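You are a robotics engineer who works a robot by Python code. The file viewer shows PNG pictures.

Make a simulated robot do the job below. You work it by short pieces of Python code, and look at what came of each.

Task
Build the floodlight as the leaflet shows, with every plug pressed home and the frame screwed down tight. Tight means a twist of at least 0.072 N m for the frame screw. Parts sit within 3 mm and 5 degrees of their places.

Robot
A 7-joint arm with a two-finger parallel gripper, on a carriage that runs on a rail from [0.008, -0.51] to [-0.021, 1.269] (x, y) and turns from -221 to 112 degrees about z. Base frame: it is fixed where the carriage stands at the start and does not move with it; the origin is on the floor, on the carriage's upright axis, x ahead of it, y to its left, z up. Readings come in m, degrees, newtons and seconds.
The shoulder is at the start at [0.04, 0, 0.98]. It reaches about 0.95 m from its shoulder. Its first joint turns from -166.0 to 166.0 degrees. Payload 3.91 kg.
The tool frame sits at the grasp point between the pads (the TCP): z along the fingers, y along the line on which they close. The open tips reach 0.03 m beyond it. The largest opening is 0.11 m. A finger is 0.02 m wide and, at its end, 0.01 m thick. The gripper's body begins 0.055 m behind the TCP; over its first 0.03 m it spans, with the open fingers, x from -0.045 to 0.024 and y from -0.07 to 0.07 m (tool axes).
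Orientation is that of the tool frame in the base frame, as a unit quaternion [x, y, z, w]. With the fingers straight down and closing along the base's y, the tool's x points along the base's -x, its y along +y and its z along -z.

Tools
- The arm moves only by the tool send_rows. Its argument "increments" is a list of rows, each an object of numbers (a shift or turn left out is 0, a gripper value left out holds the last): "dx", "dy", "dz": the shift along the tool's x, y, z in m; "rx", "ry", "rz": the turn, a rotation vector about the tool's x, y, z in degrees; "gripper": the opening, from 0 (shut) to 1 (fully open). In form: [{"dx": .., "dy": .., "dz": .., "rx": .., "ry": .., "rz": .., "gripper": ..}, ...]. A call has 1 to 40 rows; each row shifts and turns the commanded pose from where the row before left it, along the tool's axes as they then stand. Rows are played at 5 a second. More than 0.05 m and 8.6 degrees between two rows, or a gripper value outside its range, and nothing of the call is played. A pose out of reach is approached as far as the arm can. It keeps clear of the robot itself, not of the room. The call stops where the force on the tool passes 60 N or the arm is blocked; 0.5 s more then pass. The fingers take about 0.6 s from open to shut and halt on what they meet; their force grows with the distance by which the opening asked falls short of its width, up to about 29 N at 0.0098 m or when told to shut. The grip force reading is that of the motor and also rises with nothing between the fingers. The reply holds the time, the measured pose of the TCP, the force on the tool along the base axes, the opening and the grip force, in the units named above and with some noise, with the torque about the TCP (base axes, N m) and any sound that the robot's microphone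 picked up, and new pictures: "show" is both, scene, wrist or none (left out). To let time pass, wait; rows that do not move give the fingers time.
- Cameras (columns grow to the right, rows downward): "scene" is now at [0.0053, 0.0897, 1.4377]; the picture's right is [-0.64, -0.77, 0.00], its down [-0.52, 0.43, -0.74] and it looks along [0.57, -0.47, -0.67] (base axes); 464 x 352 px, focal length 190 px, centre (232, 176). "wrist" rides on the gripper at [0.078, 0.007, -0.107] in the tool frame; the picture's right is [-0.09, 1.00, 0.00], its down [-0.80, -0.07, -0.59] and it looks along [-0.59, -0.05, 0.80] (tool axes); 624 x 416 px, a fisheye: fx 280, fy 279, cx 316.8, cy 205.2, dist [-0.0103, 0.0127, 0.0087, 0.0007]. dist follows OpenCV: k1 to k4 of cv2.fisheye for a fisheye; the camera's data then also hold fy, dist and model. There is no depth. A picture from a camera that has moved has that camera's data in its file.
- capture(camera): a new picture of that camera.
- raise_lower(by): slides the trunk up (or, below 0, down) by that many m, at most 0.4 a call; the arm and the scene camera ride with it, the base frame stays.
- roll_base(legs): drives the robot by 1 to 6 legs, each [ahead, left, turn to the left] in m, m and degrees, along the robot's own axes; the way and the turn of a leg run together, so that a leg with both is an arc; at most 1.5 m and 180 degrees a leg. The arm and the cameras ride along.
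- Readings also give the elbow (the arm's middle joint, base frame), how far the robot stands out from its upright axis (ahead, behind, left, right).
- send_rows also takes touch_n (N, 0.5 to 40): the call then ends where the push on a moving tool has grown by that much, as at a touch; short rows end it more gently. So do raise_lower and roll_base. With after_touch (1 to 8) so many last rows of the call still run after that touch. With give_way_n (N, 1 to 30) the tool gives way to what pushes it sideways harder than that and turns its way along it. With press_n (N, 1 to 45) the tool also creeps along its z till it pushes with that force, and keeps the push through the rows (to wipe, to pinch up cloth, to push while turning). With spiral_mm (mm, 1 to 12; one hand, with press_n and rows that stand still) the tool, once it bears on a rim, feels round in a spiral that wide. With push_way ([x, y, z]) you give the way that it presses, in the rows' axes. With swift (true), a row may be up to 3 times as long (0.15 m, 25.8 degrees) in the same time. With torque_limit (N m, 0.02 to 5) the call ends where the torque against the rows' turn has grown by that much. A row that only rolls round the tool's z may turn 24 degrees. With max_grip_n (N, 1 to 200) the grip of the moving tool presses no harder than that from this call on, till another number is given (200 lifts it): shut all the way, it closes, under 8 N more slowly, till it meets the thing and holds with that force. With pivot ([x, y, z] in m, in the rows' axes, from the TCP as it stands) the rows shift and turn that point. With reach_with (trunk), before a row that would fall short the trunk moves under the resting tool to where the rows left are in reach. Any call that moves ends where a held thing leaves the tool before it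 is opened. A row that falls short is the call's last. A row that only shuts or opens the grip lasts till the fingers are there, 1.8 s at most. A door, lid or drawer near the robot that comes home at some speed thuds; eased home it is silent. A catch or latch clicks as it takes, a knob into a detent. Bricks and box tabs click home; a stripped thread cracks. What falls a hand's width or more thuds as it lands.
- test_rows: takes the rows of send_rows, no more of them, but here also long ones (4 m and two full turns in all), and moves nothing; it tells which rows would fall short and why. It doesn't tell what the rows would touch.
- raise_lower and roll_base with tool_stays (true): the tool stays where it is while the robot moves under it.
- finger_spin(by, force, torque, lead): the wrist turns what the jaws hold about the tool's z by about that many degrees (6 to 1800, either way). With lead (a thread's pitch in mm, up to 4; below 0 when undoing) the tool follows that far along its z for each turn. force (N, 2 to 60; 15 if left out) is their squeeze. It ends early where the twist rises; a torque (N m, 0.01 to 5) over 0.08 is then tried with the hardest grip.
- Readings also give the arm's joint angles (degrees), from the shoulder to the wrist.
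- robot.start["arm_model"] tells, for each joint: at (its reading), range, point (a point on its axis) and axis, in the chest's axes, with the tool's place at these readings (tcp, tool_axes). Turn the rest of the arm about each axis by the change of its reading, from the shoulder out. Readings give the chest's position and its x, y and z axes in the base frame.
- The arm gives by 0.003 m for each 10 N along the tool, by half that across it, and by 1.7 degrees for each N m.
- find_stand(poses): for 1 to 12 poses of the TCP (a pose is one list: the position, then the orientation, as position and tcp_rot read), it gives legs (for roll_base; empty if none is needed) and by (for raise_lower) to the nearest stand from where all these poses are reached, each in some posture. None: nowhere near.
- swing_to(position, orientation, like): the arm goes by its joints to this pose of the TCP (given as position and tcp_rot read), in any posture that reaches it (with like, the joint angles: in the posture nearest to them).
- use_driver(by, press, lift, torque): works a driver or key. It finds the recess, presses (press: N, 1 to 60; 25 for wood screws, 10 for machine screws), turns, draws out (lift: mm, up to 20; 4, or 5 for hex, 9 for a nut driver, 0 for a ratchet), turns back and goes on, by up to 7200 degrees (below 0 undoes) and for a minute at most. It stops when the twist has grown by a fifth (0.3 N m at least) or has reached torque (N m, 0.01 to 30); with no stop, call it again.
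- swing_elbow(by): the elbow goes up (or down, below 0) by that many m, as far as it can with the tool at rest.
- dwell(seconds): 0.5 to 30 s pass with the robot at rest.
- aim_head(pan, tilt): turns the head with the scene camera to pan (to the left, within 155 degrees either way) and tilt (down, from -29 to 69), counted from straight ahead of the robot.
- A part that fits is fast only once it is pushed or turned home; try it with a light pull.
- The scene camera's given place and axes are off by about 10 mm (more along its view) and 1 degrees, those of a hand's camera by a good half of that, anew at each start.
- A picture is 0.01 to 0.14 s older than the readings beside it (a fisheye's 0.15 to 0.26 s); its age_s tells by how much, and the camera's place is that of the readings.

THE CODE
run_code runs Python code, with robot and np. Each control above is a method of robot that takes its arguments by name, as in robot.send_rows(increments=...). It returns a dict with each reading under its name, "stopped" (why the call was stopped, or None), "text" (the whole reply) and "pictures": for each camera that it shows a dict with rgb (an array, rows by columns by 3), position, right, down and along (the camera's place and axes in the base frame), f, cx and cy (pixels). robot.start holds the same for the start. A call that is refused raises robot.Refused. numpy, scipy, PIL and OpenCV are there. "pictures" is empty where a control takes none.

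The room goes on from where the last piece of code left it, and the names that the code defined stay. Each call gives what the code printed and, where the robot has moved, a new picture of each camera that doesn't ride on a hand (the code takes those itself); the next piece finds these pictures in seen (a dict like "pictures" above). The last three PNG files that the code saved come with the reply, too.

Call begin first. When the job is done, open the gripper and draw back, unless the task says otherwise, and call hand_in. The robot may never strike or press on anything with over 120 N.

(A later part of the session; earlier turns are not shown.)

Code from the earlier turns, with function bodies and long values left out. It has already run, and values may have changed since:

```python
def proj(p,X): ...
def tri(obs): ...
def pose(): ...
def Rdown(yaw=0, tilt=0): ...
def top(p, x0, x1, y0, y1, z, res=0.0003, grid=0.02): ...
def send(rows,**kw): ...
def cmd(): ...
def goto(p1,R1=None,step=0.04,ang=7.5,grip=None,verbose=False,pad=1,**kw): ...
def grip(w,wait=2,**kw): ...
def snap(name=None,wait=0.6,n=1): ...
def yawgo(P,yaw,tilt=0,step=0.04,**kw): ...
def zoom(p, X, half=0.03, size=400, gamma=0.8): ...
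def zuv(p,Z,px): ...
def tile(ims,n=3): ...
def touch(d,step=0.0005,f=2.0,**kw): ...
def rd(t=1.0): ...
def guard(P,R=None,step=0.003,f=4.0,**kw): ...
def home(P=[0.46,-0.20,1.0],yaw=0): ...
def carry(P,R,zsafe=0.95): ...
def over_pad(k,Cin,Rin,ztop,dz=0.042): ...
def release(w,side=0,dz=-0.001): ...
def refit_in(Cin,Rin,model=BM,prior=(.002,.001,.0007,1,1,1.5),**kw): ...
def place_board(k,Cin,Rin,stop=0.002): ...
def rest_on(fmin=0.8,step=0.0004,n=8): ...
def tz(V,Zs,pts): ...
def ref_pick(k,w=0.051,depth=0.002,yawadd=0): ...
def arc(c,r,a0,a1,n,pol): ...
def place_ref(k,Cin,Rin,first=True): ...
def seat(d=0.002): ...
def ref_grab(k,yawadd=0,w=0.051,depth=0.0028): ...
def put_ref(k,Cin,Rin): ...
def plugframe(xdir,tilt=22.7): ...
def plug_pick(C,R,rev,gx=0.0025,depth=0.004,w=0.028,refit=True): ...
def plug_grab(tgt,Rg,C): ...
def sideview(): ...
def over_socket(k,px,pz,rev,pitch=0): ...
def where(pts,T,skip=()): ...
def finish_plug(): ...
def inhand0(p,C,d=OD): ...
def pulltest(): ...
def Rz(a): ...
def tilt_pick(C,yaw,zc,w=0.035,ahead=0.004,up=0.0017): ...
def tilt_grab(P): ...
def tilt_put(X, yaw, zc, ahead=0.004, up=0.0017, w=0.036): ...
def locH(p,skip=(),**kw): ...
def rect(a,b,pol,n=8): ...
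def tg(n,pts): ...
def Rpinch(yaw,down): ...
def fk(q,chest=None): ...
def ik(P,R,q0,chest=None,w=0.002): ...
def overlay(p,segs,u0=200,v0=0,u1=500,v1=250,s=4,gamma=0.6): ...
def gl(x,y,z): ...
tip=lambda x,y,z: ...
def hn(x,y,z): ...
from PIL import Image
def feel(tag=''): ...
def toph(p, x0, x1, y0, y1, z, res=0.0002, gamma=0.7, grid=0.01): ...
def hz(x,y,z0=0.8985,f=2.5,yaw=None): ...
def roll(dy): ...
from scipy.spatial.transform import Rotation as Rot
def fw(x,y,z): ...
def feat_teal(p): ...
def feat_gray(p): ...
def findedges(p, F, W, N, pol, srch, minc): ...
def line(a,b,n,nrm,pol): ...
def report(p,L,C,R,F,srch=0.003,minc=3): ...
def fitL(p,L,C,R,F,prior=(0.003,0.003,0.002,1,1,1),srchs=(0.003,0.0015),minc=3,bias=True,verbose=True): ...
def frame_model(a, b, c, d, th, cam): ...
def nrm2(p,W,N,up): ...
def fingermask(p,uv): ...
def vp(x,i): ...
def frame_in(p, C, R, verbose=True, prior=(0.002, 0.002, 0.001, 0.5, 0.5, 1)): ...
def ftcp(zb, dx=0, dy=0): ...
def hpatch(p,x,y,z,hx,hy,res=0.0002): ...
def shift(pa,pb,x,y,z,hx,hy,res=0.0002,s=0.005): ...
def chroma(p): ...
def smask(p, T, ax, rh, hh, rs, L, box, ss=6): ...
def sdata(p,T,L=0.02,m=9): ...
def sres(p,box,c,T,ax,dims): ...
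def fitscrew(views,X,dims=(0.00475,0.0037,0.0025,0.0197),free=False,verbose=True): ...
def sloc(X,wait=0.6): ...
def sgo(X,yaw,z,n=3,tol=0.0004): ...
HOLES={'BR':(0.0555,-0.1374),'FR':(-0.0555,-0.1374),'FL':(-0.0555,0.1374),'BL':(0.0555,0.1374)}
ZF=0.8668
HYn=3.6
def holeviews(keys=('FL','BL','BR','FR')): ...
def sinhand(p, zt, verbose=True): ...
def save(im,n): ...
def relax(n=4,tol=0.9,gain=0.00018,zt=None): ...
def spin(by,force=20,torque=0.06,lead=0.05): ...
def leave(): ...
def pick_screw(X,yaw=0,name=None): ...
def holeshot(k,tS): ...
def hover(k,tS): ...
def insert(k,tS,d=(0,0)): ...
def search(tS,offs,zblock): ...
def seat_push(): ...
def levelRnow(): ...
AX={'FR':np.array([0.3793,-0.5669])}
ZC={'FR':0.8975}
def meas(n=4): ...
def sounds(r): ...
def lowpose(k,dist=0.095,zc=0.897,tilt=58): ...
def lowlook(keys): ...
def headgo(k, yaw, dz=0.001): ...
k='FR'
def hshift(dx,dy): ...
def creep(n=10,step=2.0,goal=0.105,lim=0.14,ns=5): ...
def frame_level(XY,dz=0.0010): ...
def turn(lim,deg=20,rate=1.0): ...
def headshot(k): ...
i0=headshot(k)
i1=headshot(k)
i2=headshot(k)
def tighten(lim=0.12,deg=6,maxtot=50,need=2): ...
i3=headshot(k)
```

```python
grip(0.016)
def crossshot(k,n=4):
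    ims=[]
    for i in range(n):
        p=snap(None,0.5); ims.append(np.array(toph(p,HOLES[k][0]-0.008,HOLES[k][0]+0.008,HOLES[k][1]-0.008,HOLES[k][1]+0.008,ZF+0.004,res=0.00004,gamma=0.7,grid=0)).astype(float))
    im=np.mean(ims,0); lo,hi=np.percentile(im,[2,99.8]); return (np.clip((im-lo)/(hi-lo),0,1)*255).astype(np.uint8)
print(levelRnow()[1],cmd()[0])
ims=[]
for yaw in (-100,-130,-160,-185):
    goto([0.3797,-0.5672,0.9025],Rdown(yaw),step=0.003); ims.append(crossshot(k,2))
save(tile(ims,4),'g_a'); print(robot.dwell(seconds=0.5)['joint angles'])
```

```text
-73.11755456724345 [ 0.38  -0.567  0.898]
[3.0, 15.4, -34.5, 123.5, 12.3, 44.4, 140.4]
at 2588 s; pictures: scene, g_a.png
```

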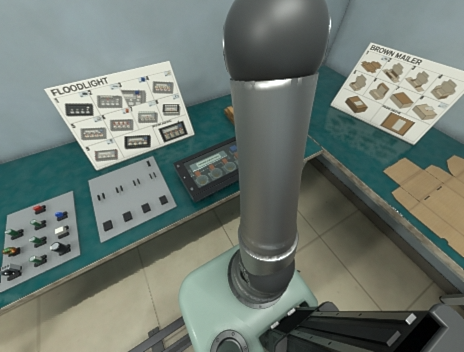

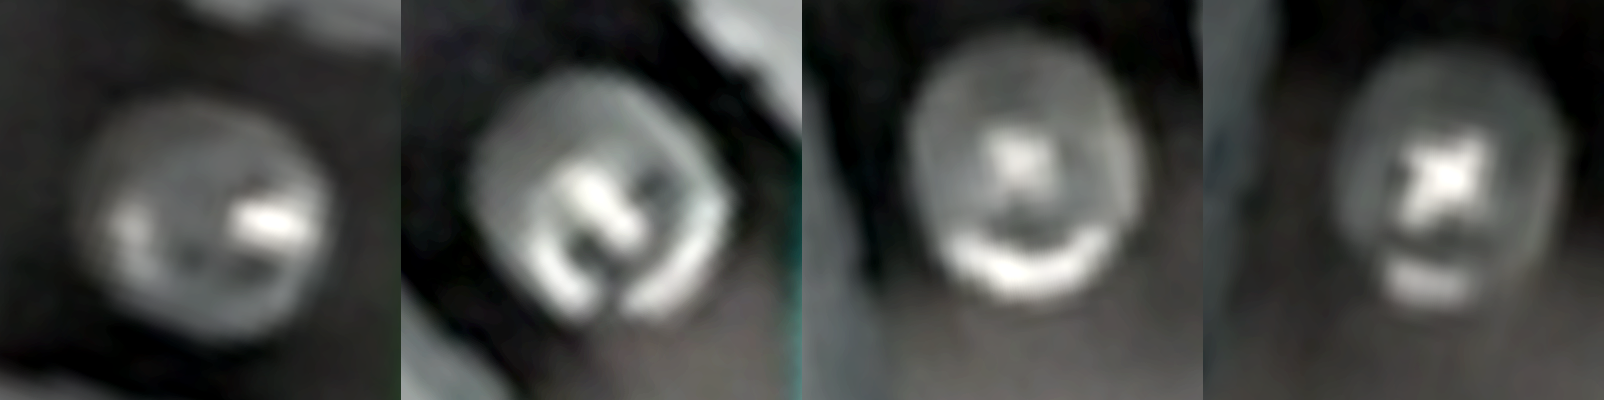

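```python
c0=ims[-1]
goto([0.3797,-0.5672,0.9025],Rdown(-90),step=0.003)
AX[k]=np.array([0.3797,-0.5670])
ZC[k]=frame_level(AX[k],0.0010)
r=spin(45,29,0.11,0.05)
P,R=cmd(); goto([0.3797,-0.5672,0.9025],R,step=0.003)
ims2=[]
for yaw in (-130,-185):
    goto([0.3797,-0.5672,0.9025],Rdown(yaw),step=0.003); ims2.append(crossshot(k,2))
save(tile([ims[1],ims2[0],ims[3],ims2[1]],4),'g_a')
```

```text
contact True at TCP z 0.8972 now [ 0.3794 -0.5674  0.8972] [ 0.24  0.15 -0.16] yaw -90 cmd [ 0.3795 -0.5672  0.8977]
time: 2603.7 | position: [0.3806, -0.5666, 0.8988] | mean force: [-0.09, -0.26, 0.14] | moment: [0.01, -0.01, 0.01] | grip_width: 0.0147 | joint angles: [7.4, 15.1, -29.7, 123.8, 11.1, 43.7, 91.8] | fingers rolled: 45.0 | strokes: 1 | stopped: None | dt 6
at 2610 s; pictures: scene, g_a.png
```

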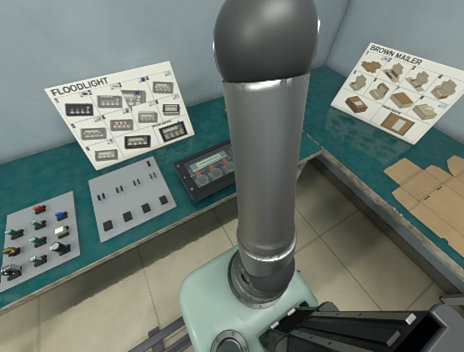

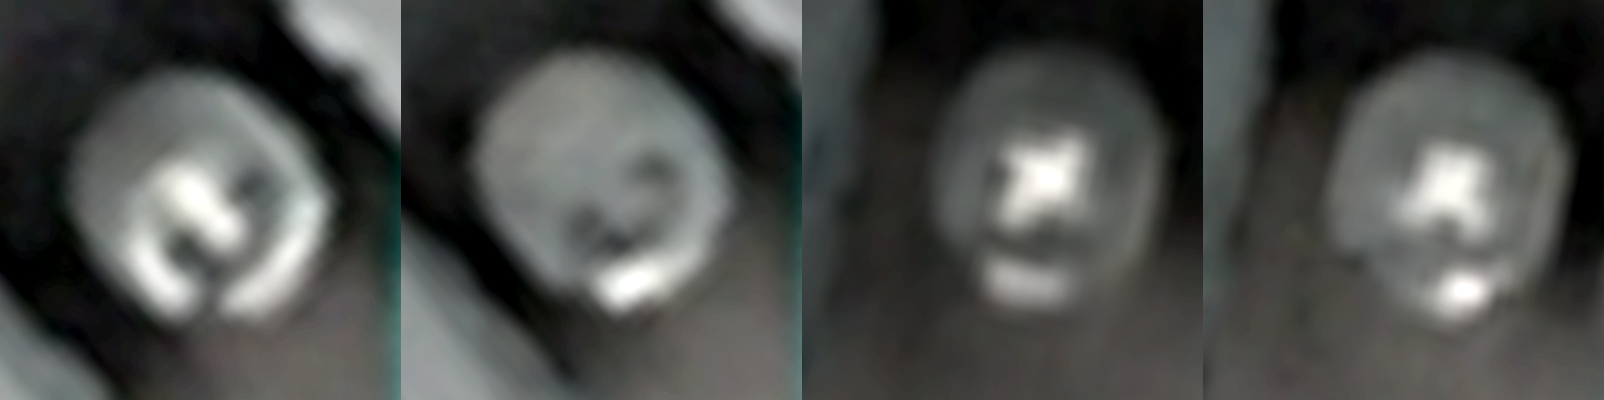

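```python
goto([0.3797,-0.5672,0.915],Rdown(-90),step=0.004)
def trial(lim,deg,rate):
    R0_=pose()[1]
    r=send([{'rz':rate}]*int(round(deg/abs(rate))),torque_limit=lim)
    ang=(R0_.inv()*Rot.from_quat(r['tcp_rot'])).as_rotvec(degrees=True)[2]
    return bool(r['stopped']),ang,r
for lim in (0.02,0.03,0.04,0.05):
    o=[]
    for i in range(4):
        s,ang,r=trial(lim,8,2.0); o.append('%s%.0f'%('T' if s else '-',ang))
    print(lim,o); goto([0.3797,-0.5672,0.915],Rdown(-90),step=0.004)
```

```text
0.02 ['-8', '-8', '-8', '-8']
0.03 ['-8', '-8', '-8', '-8']
0.04 ['-8', '-8', '-8', '-8']
0.05 ['-8', '-8', '-8', '-8']
at 2636 s; pictures: scene
```

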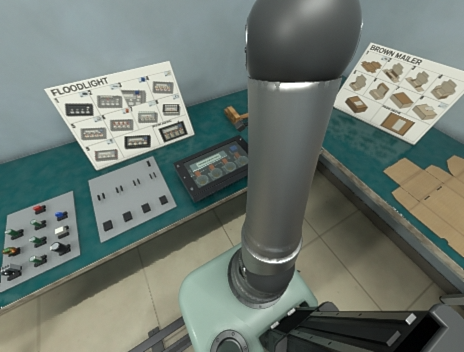

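```python
ZC[k]=frame_level(AX[k],0.0009)
r=grip(0.0,wait=3); print(r['grip_width'],r['finger_force'],r['position'],r['ft_force'])
def ladder(lims,deg=6,rate=1.0,stopafter=2):
    miss=0;best=0
    for lim in lims:
        robot.dwell(seconds=1.0)
        s,ang,r=trial(lim,deg,rate); print('lim %.3f'%lim,'TRIP' if s else 'no','%.1f deg'%ang,'M',r['moment'],'F',r['ft_force'],r['position'],r['grip_width'],sounds(r),'' if not s or 'torque' in r['stopped'] else r['stopped'])
        if s: best=max(best,lim)
        miss=0 if s else miss+1
        if miss>=stopafter or r['grip_width']<0.005 or sounds(r): break
    return best
ladder([0.07,0.08,0.09,0.10,0.11,0.12,0.13])
```

```text
contact True at TCP z 0.8962 now [ 0.3791 -0.5688  0.898 ] [ 0.11 -0.08  0.21] yaw -90 cmd [ 0.3794 -0.5679  0.8976]
0.0072 28.9 [0.3794, -0.5688, 0.898] [0.8, 0.4, -0.1]
lim 0.070 TRIP 0.6 deg M [0.03, -0.02, -0.01] F [-0.2, 0.0, 0.5] [0.3794, -0.5688, 0.898] 0.0072 [] 
lim 0.080 no 5.4 deg M [0.06, -0.03, 0.06] F [1.5, 1.8, 0.4] [0.3792, -0.5687, 0.8981] 0.0073 [] 
lim 0.090 no 6.3 deg M [0.04, -0.01, 0.02] F [1.3, 2.2, 0.2] [0.3792, -0.5688, 0.8981] 0.0075 []
at 2652 s; pictures: scene
```

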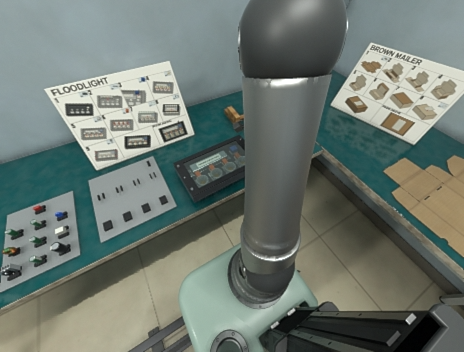

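```python
ladder([0.08,0.09,0.10],deg=12,rate=4.0,stopafter=1)
grip(0.016)
goto([0.3795,-0.5675,0.9015],Rdown(-60),step=0.003)
ZC[k]=frame_level(np.array([0.3795,-0.5672]),0.0002)
r=grip(0.0,wait=3); print(r['grip_width'],r['finger_force'],r['position'],r['ft_force'])
ladder([0.08,0.09,0.10,0.11,0.12],deg=8,rate=2.0)
```

```text
lim 0.080 TRIP 12.1 deg M [-0.02, 0.0, -0.04] F [-0.6, 0.1, -0.1] [0.3791, -0.5688, 0.8981] 0.0072 [] 
lim 0.090 TRIP 2.5 deg M [0.01, 0.01, -0.02] F [0.0, 0.7, 0.7] [0.3791, -0.5687, 0.8981] 0.0072 [] 
lim 0.100 no 11.9 deg M [0.04, -0.02, 0.03] F [0.9, 1.8, 1.2] [0.379, -0.5687, 0.8981] 0.0073 [] 
contact True at TCP z 0.8971 now [ 0.3785 -0.5662  0.8983] [-0.04  0.42 -0.14] yaw -60 cmd [ 0.379  -0.5667  0.8979]
0.0076 29.1 [0.379, -0.5669, 0.8976] [-0.9, -0.1, 0.3]
lim 0.080 no 8.1 deg M [-0.05, -0.02, -0.02] F [-0.3, -0.1, -1.9] [0.379, -0.567, 0.8976] 0.0075 [] 
lim 0.090 no 8.0 deg M [0.05, -0.02, 0.05] F [0.6, 0.3, -3.1] [0.3792, -0.5671, 0.8977] 0.0076 []
at 2672 s; pictures: scene
```

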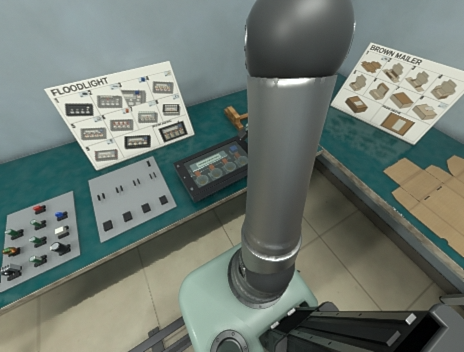

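```python
grip(0.016)
P,R=cmd(); guard(P+np.array([0,0,0.015]),R,step=0.003,f=3.0)
P,R=cmd(); goto(P+np.array([0,0,0.02]),R,step=0.01)
k='BR'; AX[k]=np.array([0.4903,-0.5600]); imA=headgo(k,HYn); save(imA,'g_a')
```

```text
at 2681 s; pictures: scene, g_a.png
```

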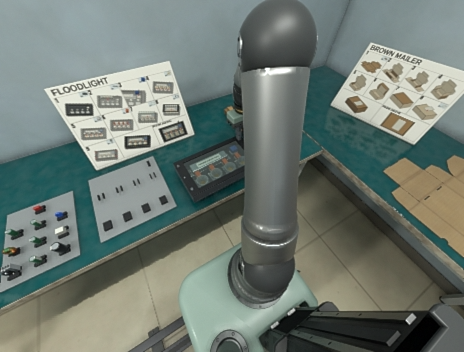

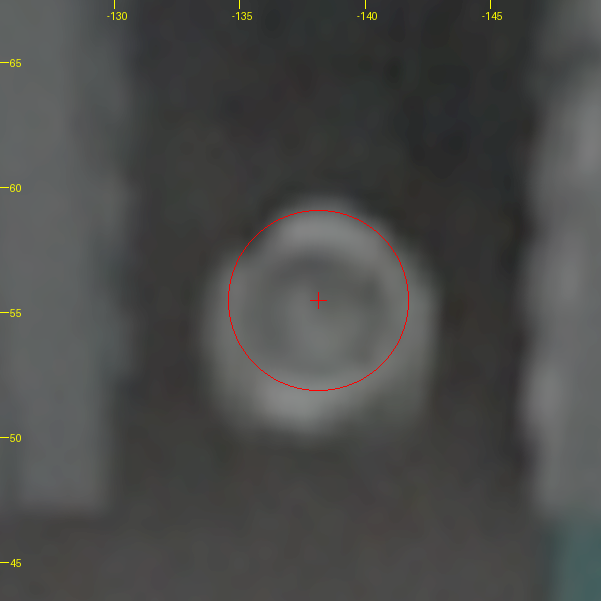

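```python
def rundown(k,yaw0=60,strokes=4,lim=0.065):
    tot=0
    for s in range(strokes):
        P,R=cmd(); goto([AX[k][0],AX[k][1],max(P[2],0.9015)],Rdown(0),step=0.003,grip=0.016/0.11); goto([AX[k][0],AX[k][1],0.9015],Rdown(yaw0),step=0.003)
        ZC[k]=frame_level(AX[k],0.0007)
        r=grip(0.0,wait=3)
        if r['grip_width']<0.005: print('missed'); grip(0.016); return
        done=0;hits=0
        while done<130 and hits<3:
            st,ang,r=trial(lim,min(48,136-done),4.0); done+=max(ang,1); tot+=ang
            print('   ','TRIP' if st else 'no','%.0f'%ang,'F',r['ft_force'],r['position'],r['grip_width'],sounds(r))
            if r['grip_width']<0.005: break
            hits=(hits+1 if ang<8 else 1) if st else 0
        grip(0.016)
        print('stroke',s,'total %.0f'%tot,'hits',hits)
        if hits>=3: return tot
rundown(k,strokes=3)
```

```text
contact True at TCP z 0.8965 now [ 0.489  -0.5609  0.8969] [-0.2   0.14  0.59] yaw 60 cmd [ 0.4896 -0.5605  0.8972]
    TRIP 13 F [-0.6, -0.4, -0.3] [0.4897, -0.5605, 0.8967] 0.008 []
    TRIP 3 F [-0.1, 0.6, 0.1] [0.4906, -0.5612, 0.8971] 0.008 []
    TRIP 3 F [0.3, 1.2, -0.2] [0.4905, -0.5612, 0.8971] 0.008 []
stroke 0 total 18 hits 3
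at 2695 s; pictures: scene
```

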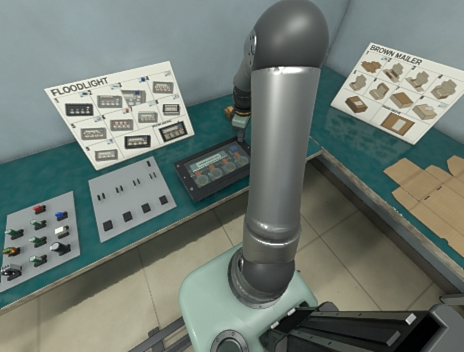

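```python
def liftoff():
    P,R=cmd(); guard(P+np.array([0,0,0.015]),R,step=0.003,f=3.0)
    P,R=cmd(); goto(P+np.array([0,0,0.02]),R,step=0.01)
liftoff()
k='BL'; AX[k]=np.array([0.4738,-0.2842]); imA=headgo(k,HYn); save(imA,'g_a')
```

```text
at 2702 s; pictures: scene, g_a.png
```

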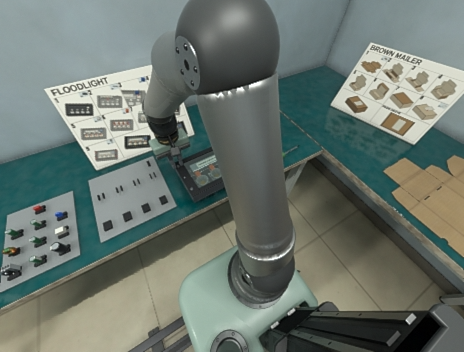

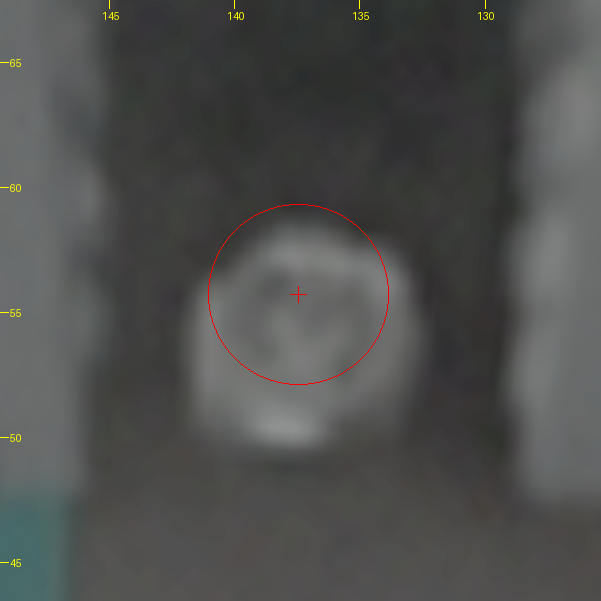

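```python
AX[k]=AX[k]+hshift(-1.0,0)
print(rundown(k,strokes=4))
liftoff()
k='FL'; AX[k]=np.array([0.3612,-0.2914]); imA=headgo(k,HYn); save(imA,'g_a')
```

```text
contact True at TCP z 0.8963 now [ 0.4707 -0.285   0.8968] [-0.18  0.09  0.08] yaw 60 cmd [ 0.4717 -0.2846  0.8969]
    no 48 F [-0.2, -0.2, -3.7] [0.4714, -0.2834, 0.9] 0.0081 []
    no 48 F [-1.1, 0.9, 0.3] [0.4725, -0.2835, 0.8964] 0.0081 []
    no 40 F [-2.3, 0.5, 0.1] [0.4729, -0.2833, 0.8964] 0.0081 []
stroke 0 total 136 hits 0
contact True at TCP z 0.8974 now [ 0.4727 -0.2859  0.8969] [ 0.18  0.44 -0.21] yaw 60 cmd [ 0.4728 -0.2851  0.8975]
    no 48 F [-2.3, 2.2, 0.6] [0.4711, -0.2833, 0.8979] 0.0073 []
    no 48 F [-3.2, 5.6, 1.0] [0.4706, -0.2822, 0.8982] 0.0074 []
    no 40 F [-3.3, 1.8, 0.9] [0.4727, -0.284, 0.8991] 0.0072 []
stroke 1 total 272 hits 0
contact True at TCP z 0.8969 now [ 0.4725 -0.2844  0.8969] [-0.42  0.1   0.13] yaw 60 cmd [ 0.4727 -0.2843  0.8973]
    TRIP 10 F [-0.4, 0.9, 0.7] [0.4723, -0.2845, 0.897] 0.008 []
    TRIP 4 F [-0.7, 0.5, -0.1] [0.4724, -0.2844, 0.897] 0.008 []
    TRIP 12 F [-0.2, -0.6, 0.1] [0.4724, -0.2844, 0.897] 0.0077 []
    TRIP 3 F [-1.0, -0.2, 0.0] [0.4723, -0.2844, 0.897] 0.0077 []
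    TRIP 6 F [0.1, 0.0, 0.2] [0.4727, -0.2842, 0.8971] 0.0076 []
stroke 2 total 306 hits 3
306.16912113355386
at 2767 s; pictures: scene, g_a.png
```

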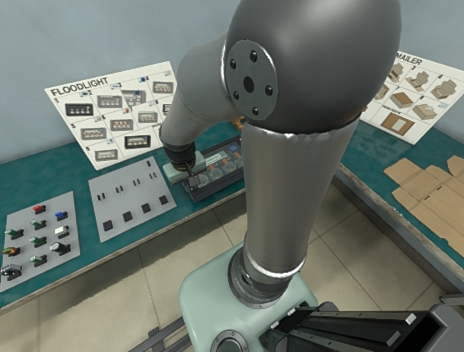

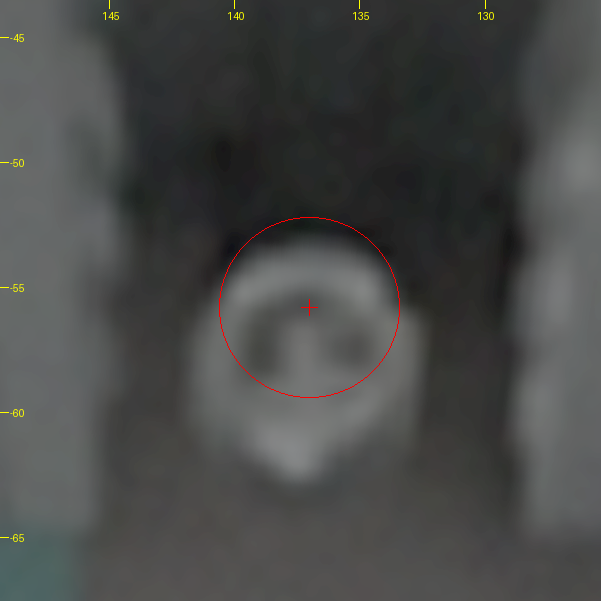

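```python
AX[k]=AX[k]+hshift(-1.2,0)
print(rundown(k,yaw0=30,strokes=3))
liftoff()
P,R=cmd(); goto([0.40,-0.40,0.99],Rdown(0),step=0.02,grip=0.09/0.11)
home([0.42,-0.68,0.97],0)
DV=[]
for P,yaw,tilt in (([0.42,-0.68,0.93],0,0),([0.42,-0.78,0.89],0,0),([0.37,-0.66,0.92],90,0),([0.37,-0.73,0.92],-90,0)):
    yawgo(P,yaw,tilt); DV.append(snap())
im=np.vstack([np.hstack([DV[0]['rgb'][:270],DV[1]['rgb'][:270]]),np.hstack([DV[2]['rgb'][:270],DV[3]['rgb'][:270]])]); Image.fromarray((255*(im/255.)**0.7).astype(np.uint8)).resize((1872,810),Image.LANCZOS).save('g_b.png')
save(top(DV[0],0.31,0.44,-0.85,-0.57,0.816,res=0.0002,grid=0.01),'g_a')
```

```text
contact True at TCP z 0.8955 now [ 0.3591 -0.2918  0.8983] [-0.24 -0.15 -0.34] yaw 30 cmd [ 0.3596 -0.2916  0.8972]
    no 48 F [-0.8, -0.1, 0.4] [0.3595, -0.2913, 0.8982] 0.0073 []
    no 48 F [-0.1, 1.2, -0.6] [0.3594, -0.2895, 0.8978] 0.0075 []
    TRIP 8 F [0.4, -0.5, 0.1] [0.3594, -0.29, 0.8976] 0.0075 []
    TRIP 1 F [-1.4, 0.1, 0.1] [0.3595, -0.2899, 0.8976] 0.0075 []
    TRIP 2 F [0.5, 0.1, -0.3] [0.3595, -0.2898, 0.8976] 0.0075 []
stroke 0 total 107 hits 3
107.35586783944761
[45.8, 20.4, 4.4, 99.8, -2.0, 60.0, -39.7] [0.4192, -0.68, 0.9698] None
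at 2808 s; pictures: scene, g_b.png, g_a.png
```

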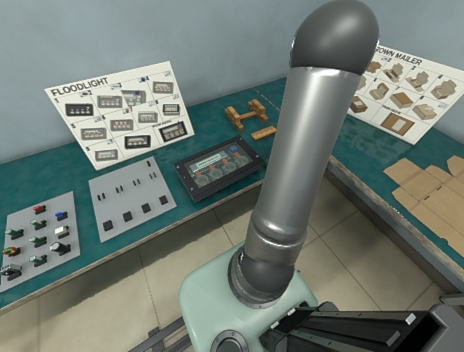

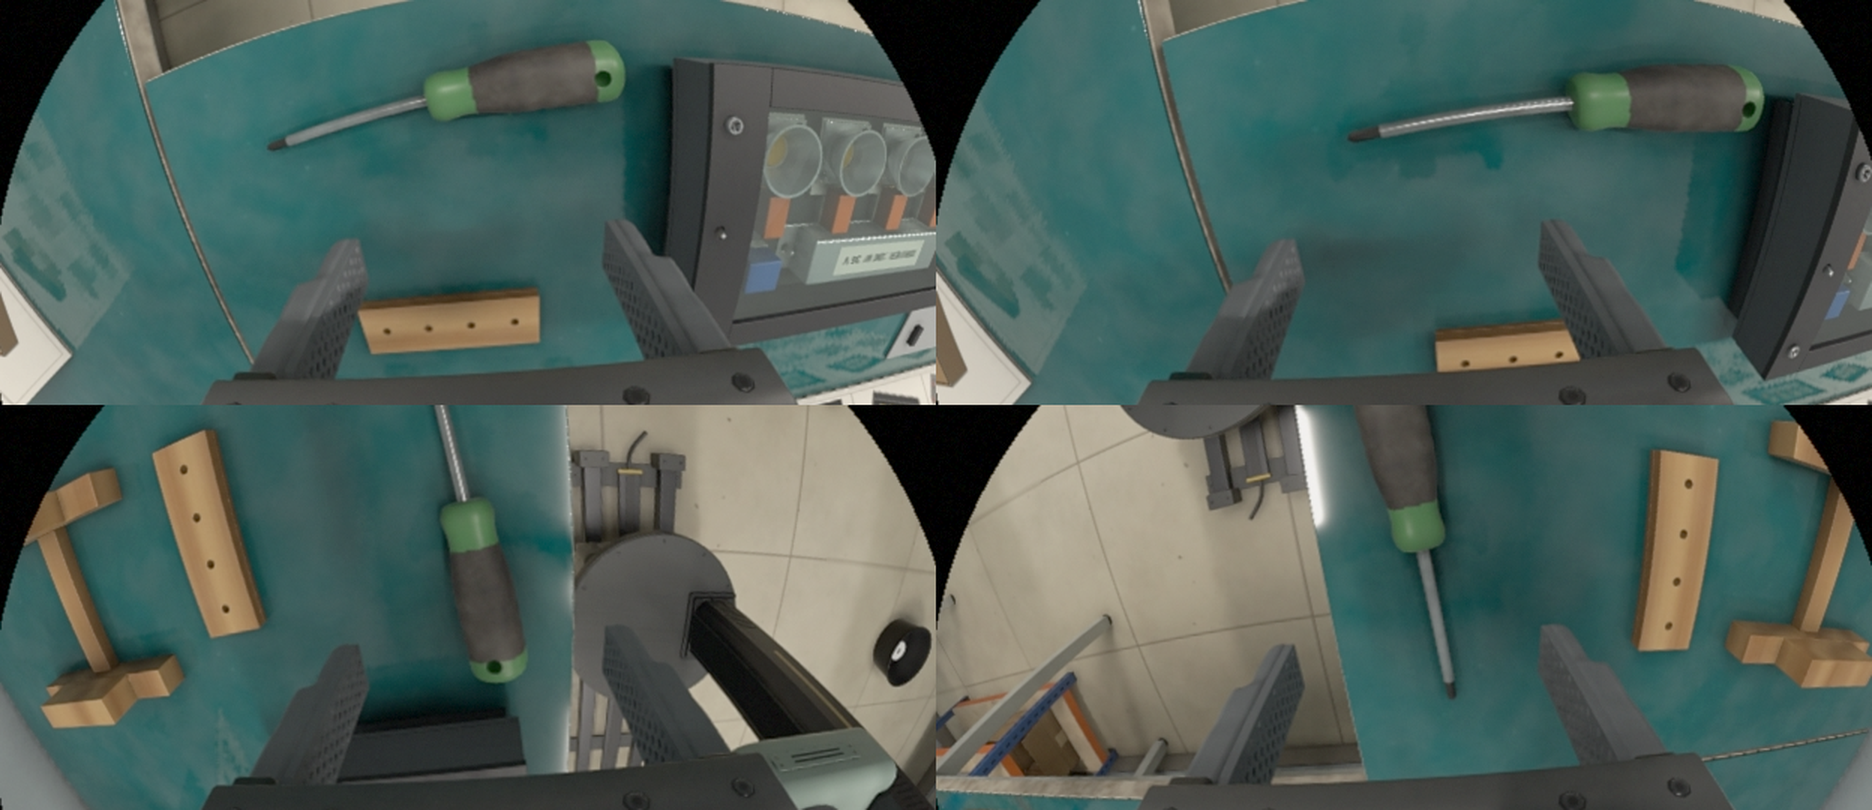

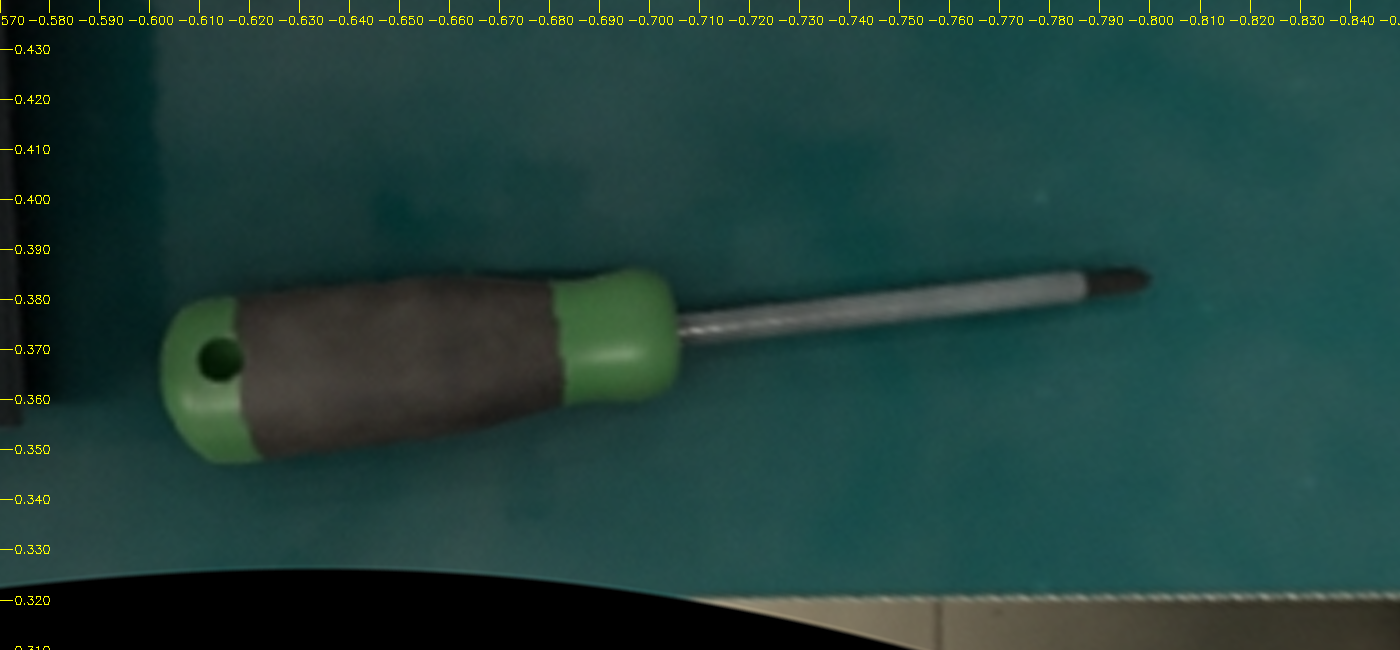

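```python
ims=[];ZZ=[];who=[]
for X,vs in ((np.array([0.385,-0.803,0.808]),(0,1,3)),(np.array([0.375,-0.707,0.813]),(0,1,2,3)),(np.array([0.364,-0.612,0.816]),(0,1,2))):
    for v in vs:
        im,Z=zoom(DV[v],X,0.022,360,0.7); ims.append(im); ZZ.append(Z); who.append(v)
save(tile(ims,5),'g_a'); print(who)
```

```text
[0, 1, 3, 0, 1, 2, 3, 0, 1, 2]
at 2808 s; pictures: g_a.png
```

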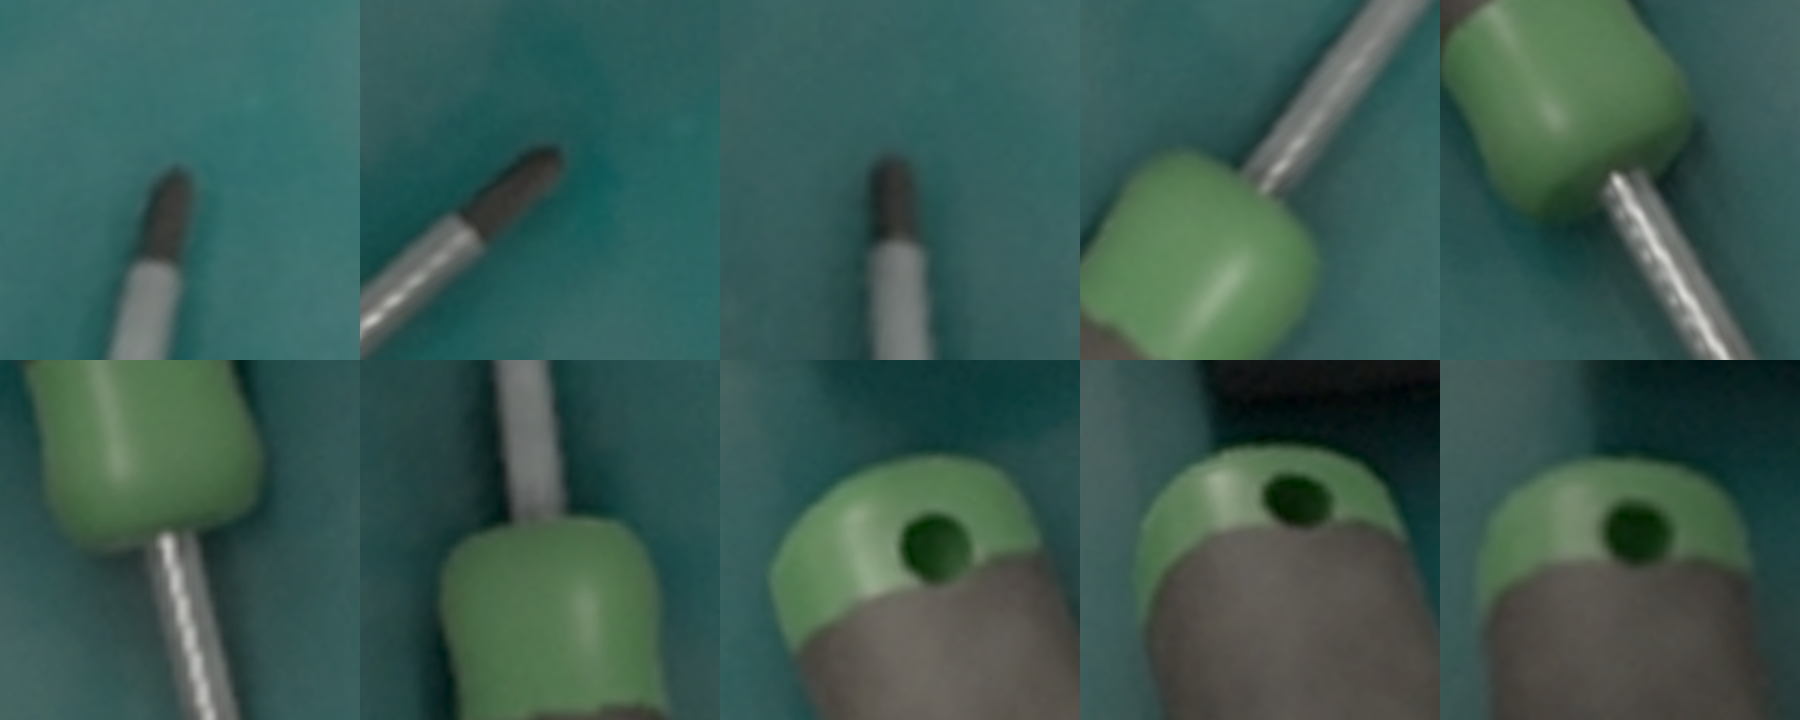

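```python
def T_(idx,pts): return tri([(DV[who[i]],zuv(DV[who[i]],ZZ[i],q)) for i,q in zip(idx,pts)])
print('tip',T_((0,1,2),((178,167),(200,150),(171,156))))
print('black start',T_((0,1,2),((157,270),(110,230),(178,250))))
print('root',T_((4,5),((183,185),(168,185))))
print('hole',T_((7,8,9),((216,187),(217,140),(197,172))))
# table edge
for p in (DV[0],DV[2]): save(top(p,0.28,0.36,-0.90,-0.60,0.800,res=0.0003,grid=0.01),'e%d'%(p is DV[0]))
```

```text
tip (array([ 0.3866, -0.8073,  0.8055]), [array([-1. ,  0.7]), array([ 0.4, -0.8]), array([ 0.1, -0.8])])
black start (array([ 0.3847, -0.7922,  0.8073]), [array([-1.4,  0.8]), array([ 0.4, -0.8]), array([ 0. , -1.1])])
root (array([ 0.3741, -0.708 ,  0.8145]), [array([ 0.5, -1. ]), array([-1. , -0.3])])
hole (array([ 0.3668, -0.618 ,  0.8289]), [array([-0.4, -0. ]), array([ 0.1, -1.1]), array([-1. ,  0.5])])
at 2808 s; pictures: e1.png, e0.png
```

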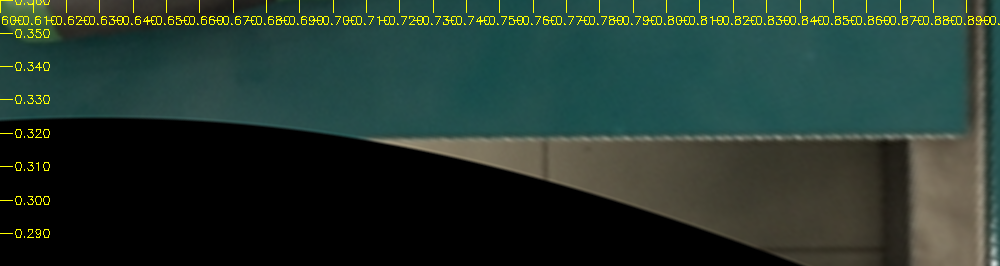

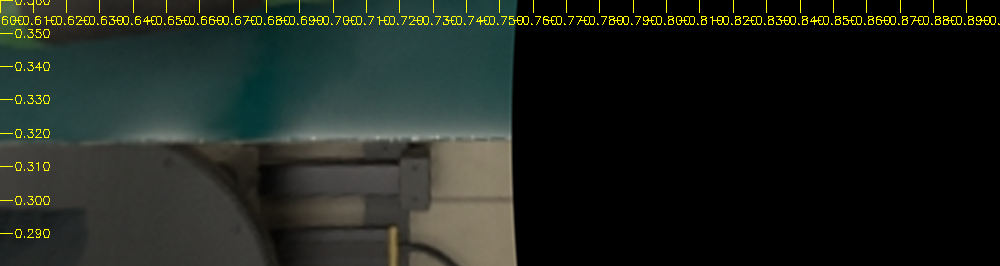

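```python
DTIP0=np.array([0.3866,-0.8073,0.8055]); DBUT0=np.array([0.3622,-0.6040,0.8175])
dax=(DTIP0-DBUT0)/np.linalg.norm(DTIP0-DBUT0); DY0=np.degrees(np.arctan2(dax[1],dax[0])); print(DY0,np.linalg.norm(DTIP0-DBUT0))
G0=DBUT0+dax*0.046; print(G0)
Rg=Rdown(DY0)
goto([G0[0],G0[1],0.92],Rg,step=0.02,grip=0.052/0.11)
guard([G0[0],G0[1],0.872],Rg,step=0.004,f=3.0)
p=snap('drv_pre'); 
from PIL import ImageDraw
def mark(p,pts,s=2,col=(255,0,0),box=(0,0,624,270)):
    im=Image.fromarray((255*(p['rgb'][box[1]:box[3],box[0]:box[2]]/255.)**0.7).astype(np.uint8)); im=im.resize((im.width*s,im.height*s),Image.LANCZOS); d=ImageDraw.Draw(im)
    for X in pts:
        u,v=np.asarray(proj(p,np.array(X))).ravel(); u=(u-box[0]+0.5)*s; v=(v-box[1]+0.5)*s; d.line([u-5,v,u+5,v],fill=col); d.line([u,v-5,u,v+5],fill=col)
    return im
Pt,Rt=p['tool']
save(mark(p,[Pt+Rt.apply([x,0.0005,Pt[2]-0.817]) for x in (0.046,0.03,0.015,0,-0.02,-0.04)],3),'g_b')
save(top(p,0.335,0.40,-0.72,-0.59,0.817,res=0.00015,grid=0.01),'g_a'); print(Pt)
```

```text
-83.15611527795413 0.20511033616080884
[ 0.3677 -0.6496  0.8148]
[ 0.3668 -0.65    0.8714]
at 2813 s; pictures: scene, g_b.png, g_a.png
```

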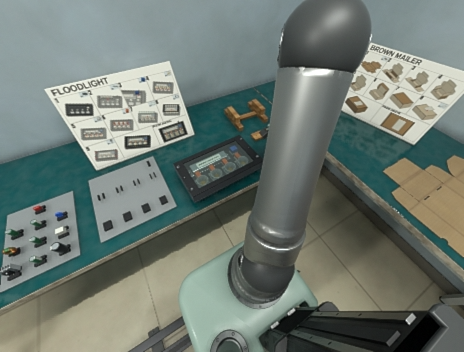

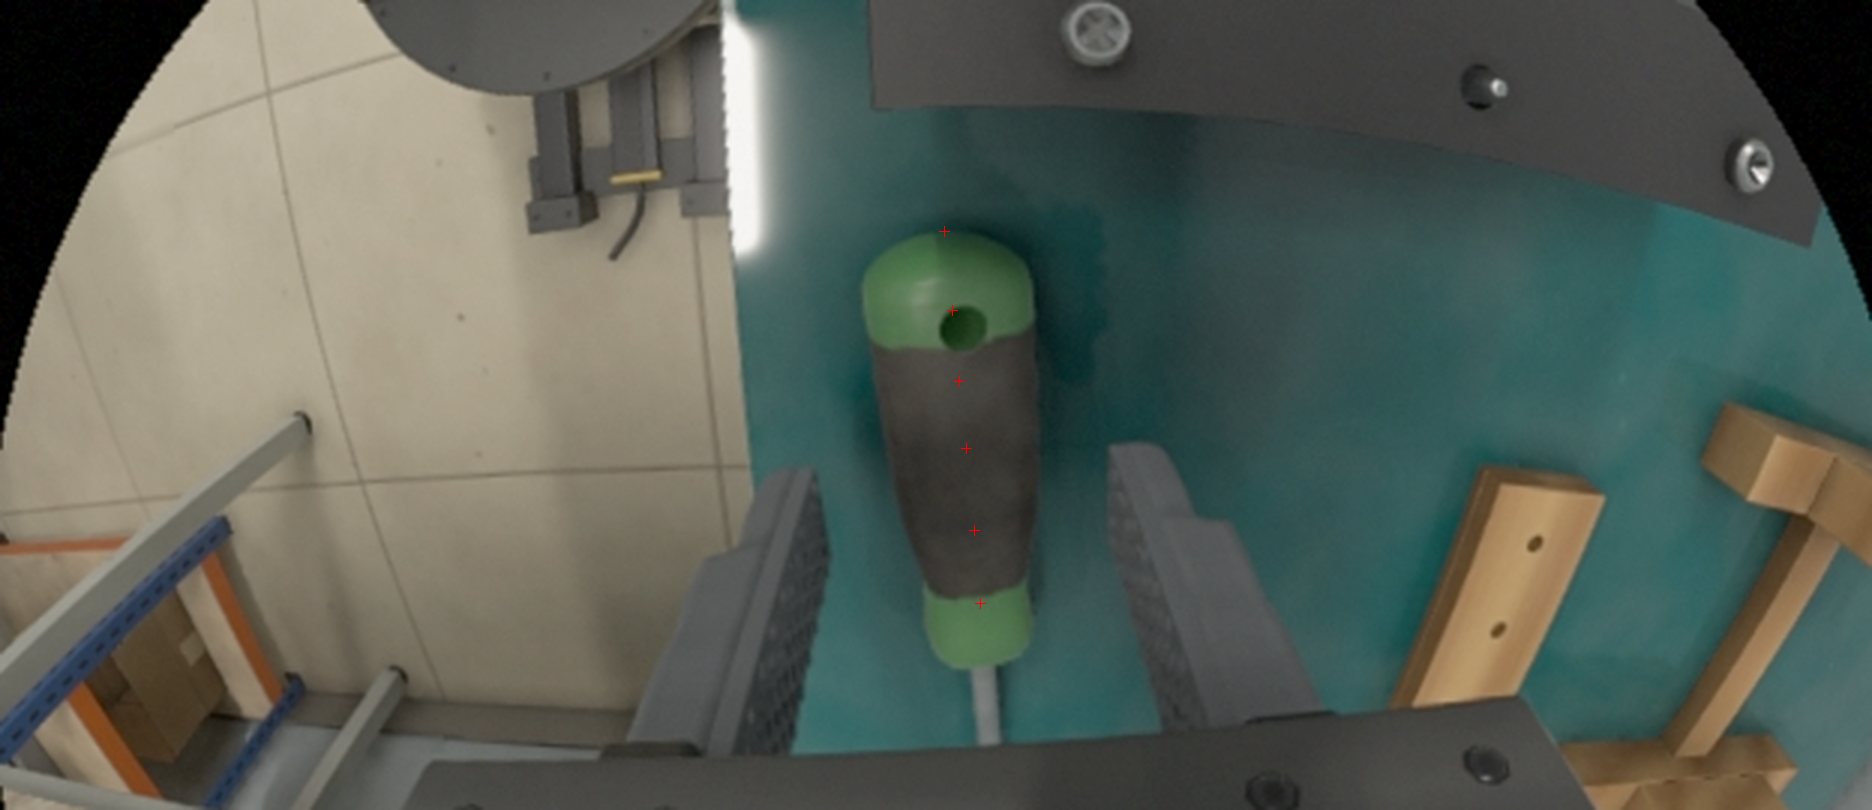

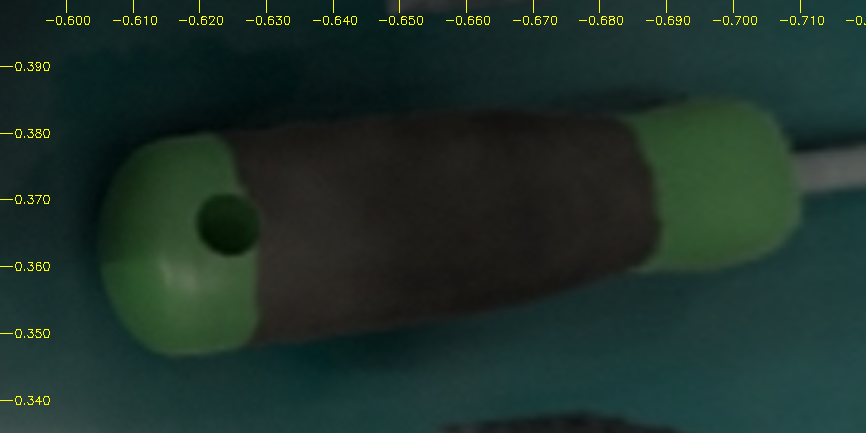

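```python
r=guard([0.3670,-0.6496,0.8372],Rg,step=0.003,f=3.0); print(rd(0.5))
pd0=snap('drv_g0')
grip(0.037)
r=grip(0.0,wait=4,max_grip_n=8); print(r['grip_width'],r['finger_force'],r['ft_force'])
r=send([{'gripper':0.0}]*3,max_grip_n=28); print(r['grip_width'],r['finger_force'],r['ft_force'])
pd1=snap('drv_g1'); PG0,RG0=pd1['tool']; print(PG0)
P,R=cmd(); goto(P+np.array([0,0,0.008]),R,step=0.002)
P,R=cmd(); goto(P+np.array([0,0,0.035]),R,step=0.01)
M,F,r=meas(4); print(M.round(3),F.round(2),r['grip_width'])
pd2=snap('drv_g2')
save(tile([mark(q,[],3,box=(220,40,440,260)) for q in (pd0,pd1,pd2)],3),'g_b')
```

```text
(array([ 0.368 , -0.6487,  0.838 ]), array([-0.15,  0.16,  0.1 ]), array([-0.03,  0.  ,  0.02]))
0.0334 7.8 [-0.3, 0.3, 0.0]
0.0329 28.0 [0.0, 0.8, -0.2]
[ 0.3677 -0.6488  0.8375]
[0.038 0.003 0.   ] [-0.08 -0.18 -0.68] 0.0329
at 2826 s; pictures: scene, g_b.png
```

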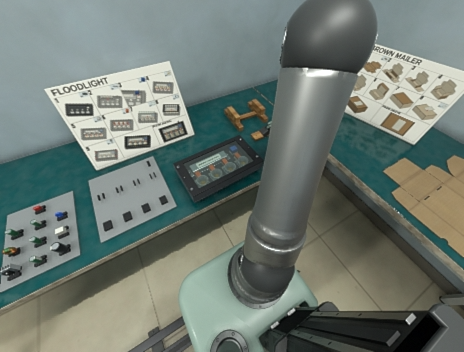

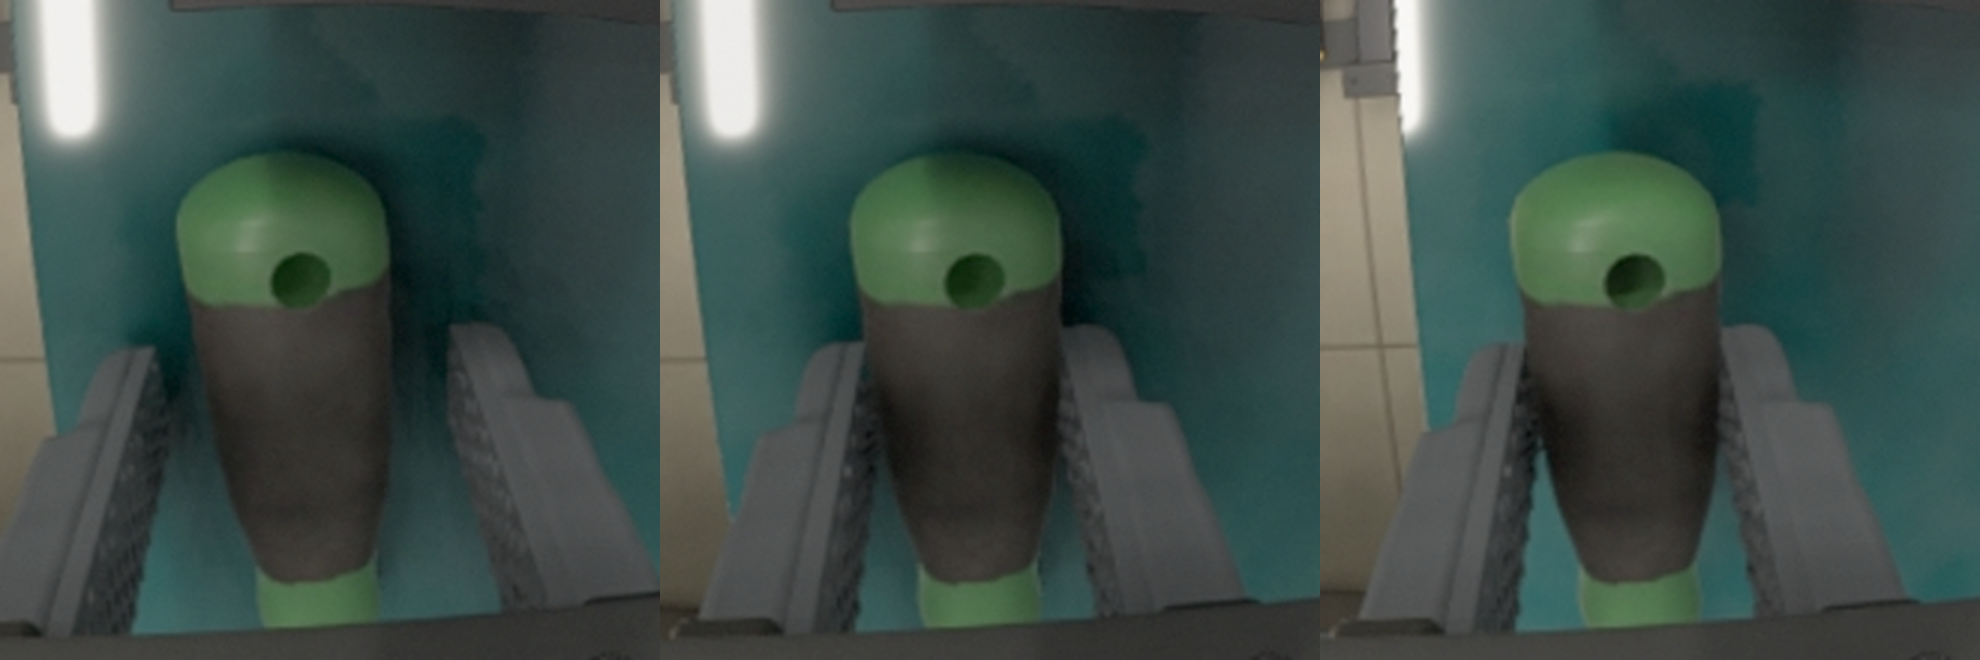

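```python
def Rbehind(yaw,down):
    z=np.array([np.cos(np.radians(yaw))*np.cos(np.radians(down)),np.sin(np.radians(yaw))*np.cos(np.radians(down)),-np.sin(np.radians(down))])
    y=np.array([-np.sin(np.radians(yaw)),np.cos(np.radians(yaw)),0]); x=np.cross(y,z)
    if x[2]<0: y=-y; x=-x
    return Rot.from_matrix(np.stack([x,y,z],1))
Rb=Rbehind(-10,3.3); print(Rb.as_matrix().round(2))
Bn=np.array([0.328,-0.762,0.8175]); zb=Rb.apply([0,0,1.])
ps=[list(Bn+zb*d+[0,0,h])+list(Rb.as_quat()) for d,h in ((0.015,0),(-0.05,0),(-0.05,0.15),(0.015,0.1))]
print(robot.find_stand(poses=ps)['text'])
r=robot.dwell(seconds=0.5); print(r['joint angles'],r['robot x, y, heading'])
for q0 in ([73,38,-6,140,-80,-91,0],[73,38,-6,140,-80,-91,-170],[73,38,-6,140,100,91,0]):
    try: print(np.round(ik(Bn+zb*0.015,Rb,np.array(q0,float))[0] if isinstance(ik(Bn+zb*0.015,Rb,np.array(q0,float)),tuple) else ik(Bn+zb*0.015,Rb,np.array(q0,float)),1))
    except Exception as e: print('ik',e)
print([ (j['range']) for j in robot.start['arm_model']['joints']] if 'joints' in robot.start['arm_model'] else robot.start['arm_model'])
```

```text
[[ 0.06 -0.17  0.98]
 [-0.01 -0.98 -0.17]
 [ 1.    0.   -0.06]]
legs: []
by: 0.0
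[37.6, 20.2, -7.2, 117.5, 3.9, 42.4, 36.8] [0.0031, -0.3553, 1.0]
[  66.2   53.1  -11.6  123.3  -61.9  -92.9 -172. ]
[  66.2   53.1  -11.6  123.3  -61.9  -92.9 -172. ]
[ 71.6  52.4  -5.7 123.4 115.9  88.8   5.9]
{'at': [52.76, 0.98, -10.72, 109.71, 0.19, 69.33, -63.54], 'range': [[-164.0, 164.0], [-84.0, 118.0], [-147.0, 147.0], [2.0, 147.0], [-164.0, 164.0], [-115.0, 115.0], [-172.0, 172.0]], 'point': [[0.04, 0.0, -0.16], [0.04, 0.0, 0.0], [0.0412, -0.0015, 0.114], [0.0608, -0.039, 0.3793], [0.1149, -0.1474, 0.374], [0.217, -0.3524, 0.2876], [0.217, -0.3524, 0.2176]], 'axis': [[0.0, 0.0, -1.0], [0.7961, 0.6052, 0.0], [0.0103, -0.0136, 0.9999], [0.8947, 0.4467, -0.0032], [0.4169, -0.8376, -0.3529], [0.8952, 0.4456, 0.0], [0.0, 0.0, -1.0]], 'slides': [False, False, False, False, False, False, False], 'tcp': [0.217, -0.3524, 0.0826], 'tool_axes': [[-1.0, -0.0001, 0.0], [-0.0001, 1.0, 0.0], [0.0, 0.0, -1.0]]}
at 2826 s; pictures: scene
```

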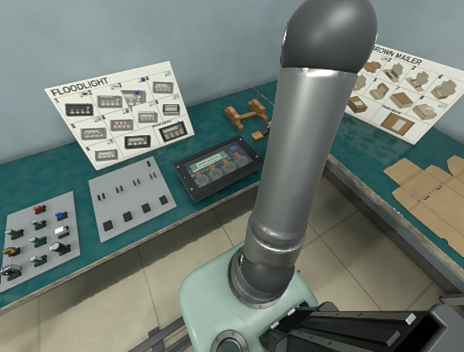

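```python
Rn=Rdown(-10); ax_n=np.array([np.cos(np.radians(-10)),np.sin(np.radians(-10)),0])
Gn=np.array([0.328,-0.762,0])+ax_n*0.045
P,R=cmd(); goto([Gn[0],Gn[1],0.882],Rdown(-45),step=0.015,ang=4)
goto([Gn[0],Gn[1],0.882],Rn,step=0.015,ang=4)
p=snap()
r=guard([Gn[0],Gn[1],0.843],Rn,step=0.003,f=3.0)
r=touch([0,0,-0.009],step=0.0004,f=2.5); print(r['stopped']); a=rd(0.6); print(a)
r=send([{'gripper':0.0}]*2,max_grip_n=200)
r=grip(0.0375,wait=3); print(r['grip_width'],r['ft_force'])
robot.dwell(seconds=1.5); p1=snap()
r=grip(0.05,wait=3); robot.dwell(seconds=2.0); p2=snap()
save(tile([mark(q,[],3,box=(220,40,440,260)) for q in (p,p1,p2)],3),'g_b')
```

```text
stopped in row 18: the force on the tool changed by as much as was asked; the commanded pose now lies on the row's line, as far along as the tool got
(array([ 0.3721, -0.7695,  0.8371]), array([ 0.16, -0.21, -0.01]), array([-0.03,  0.01, -0.02]))
0.0377 [-0.5, -0.4, -0.4]
at 2847 s; pictures: scene, g_b.png
```

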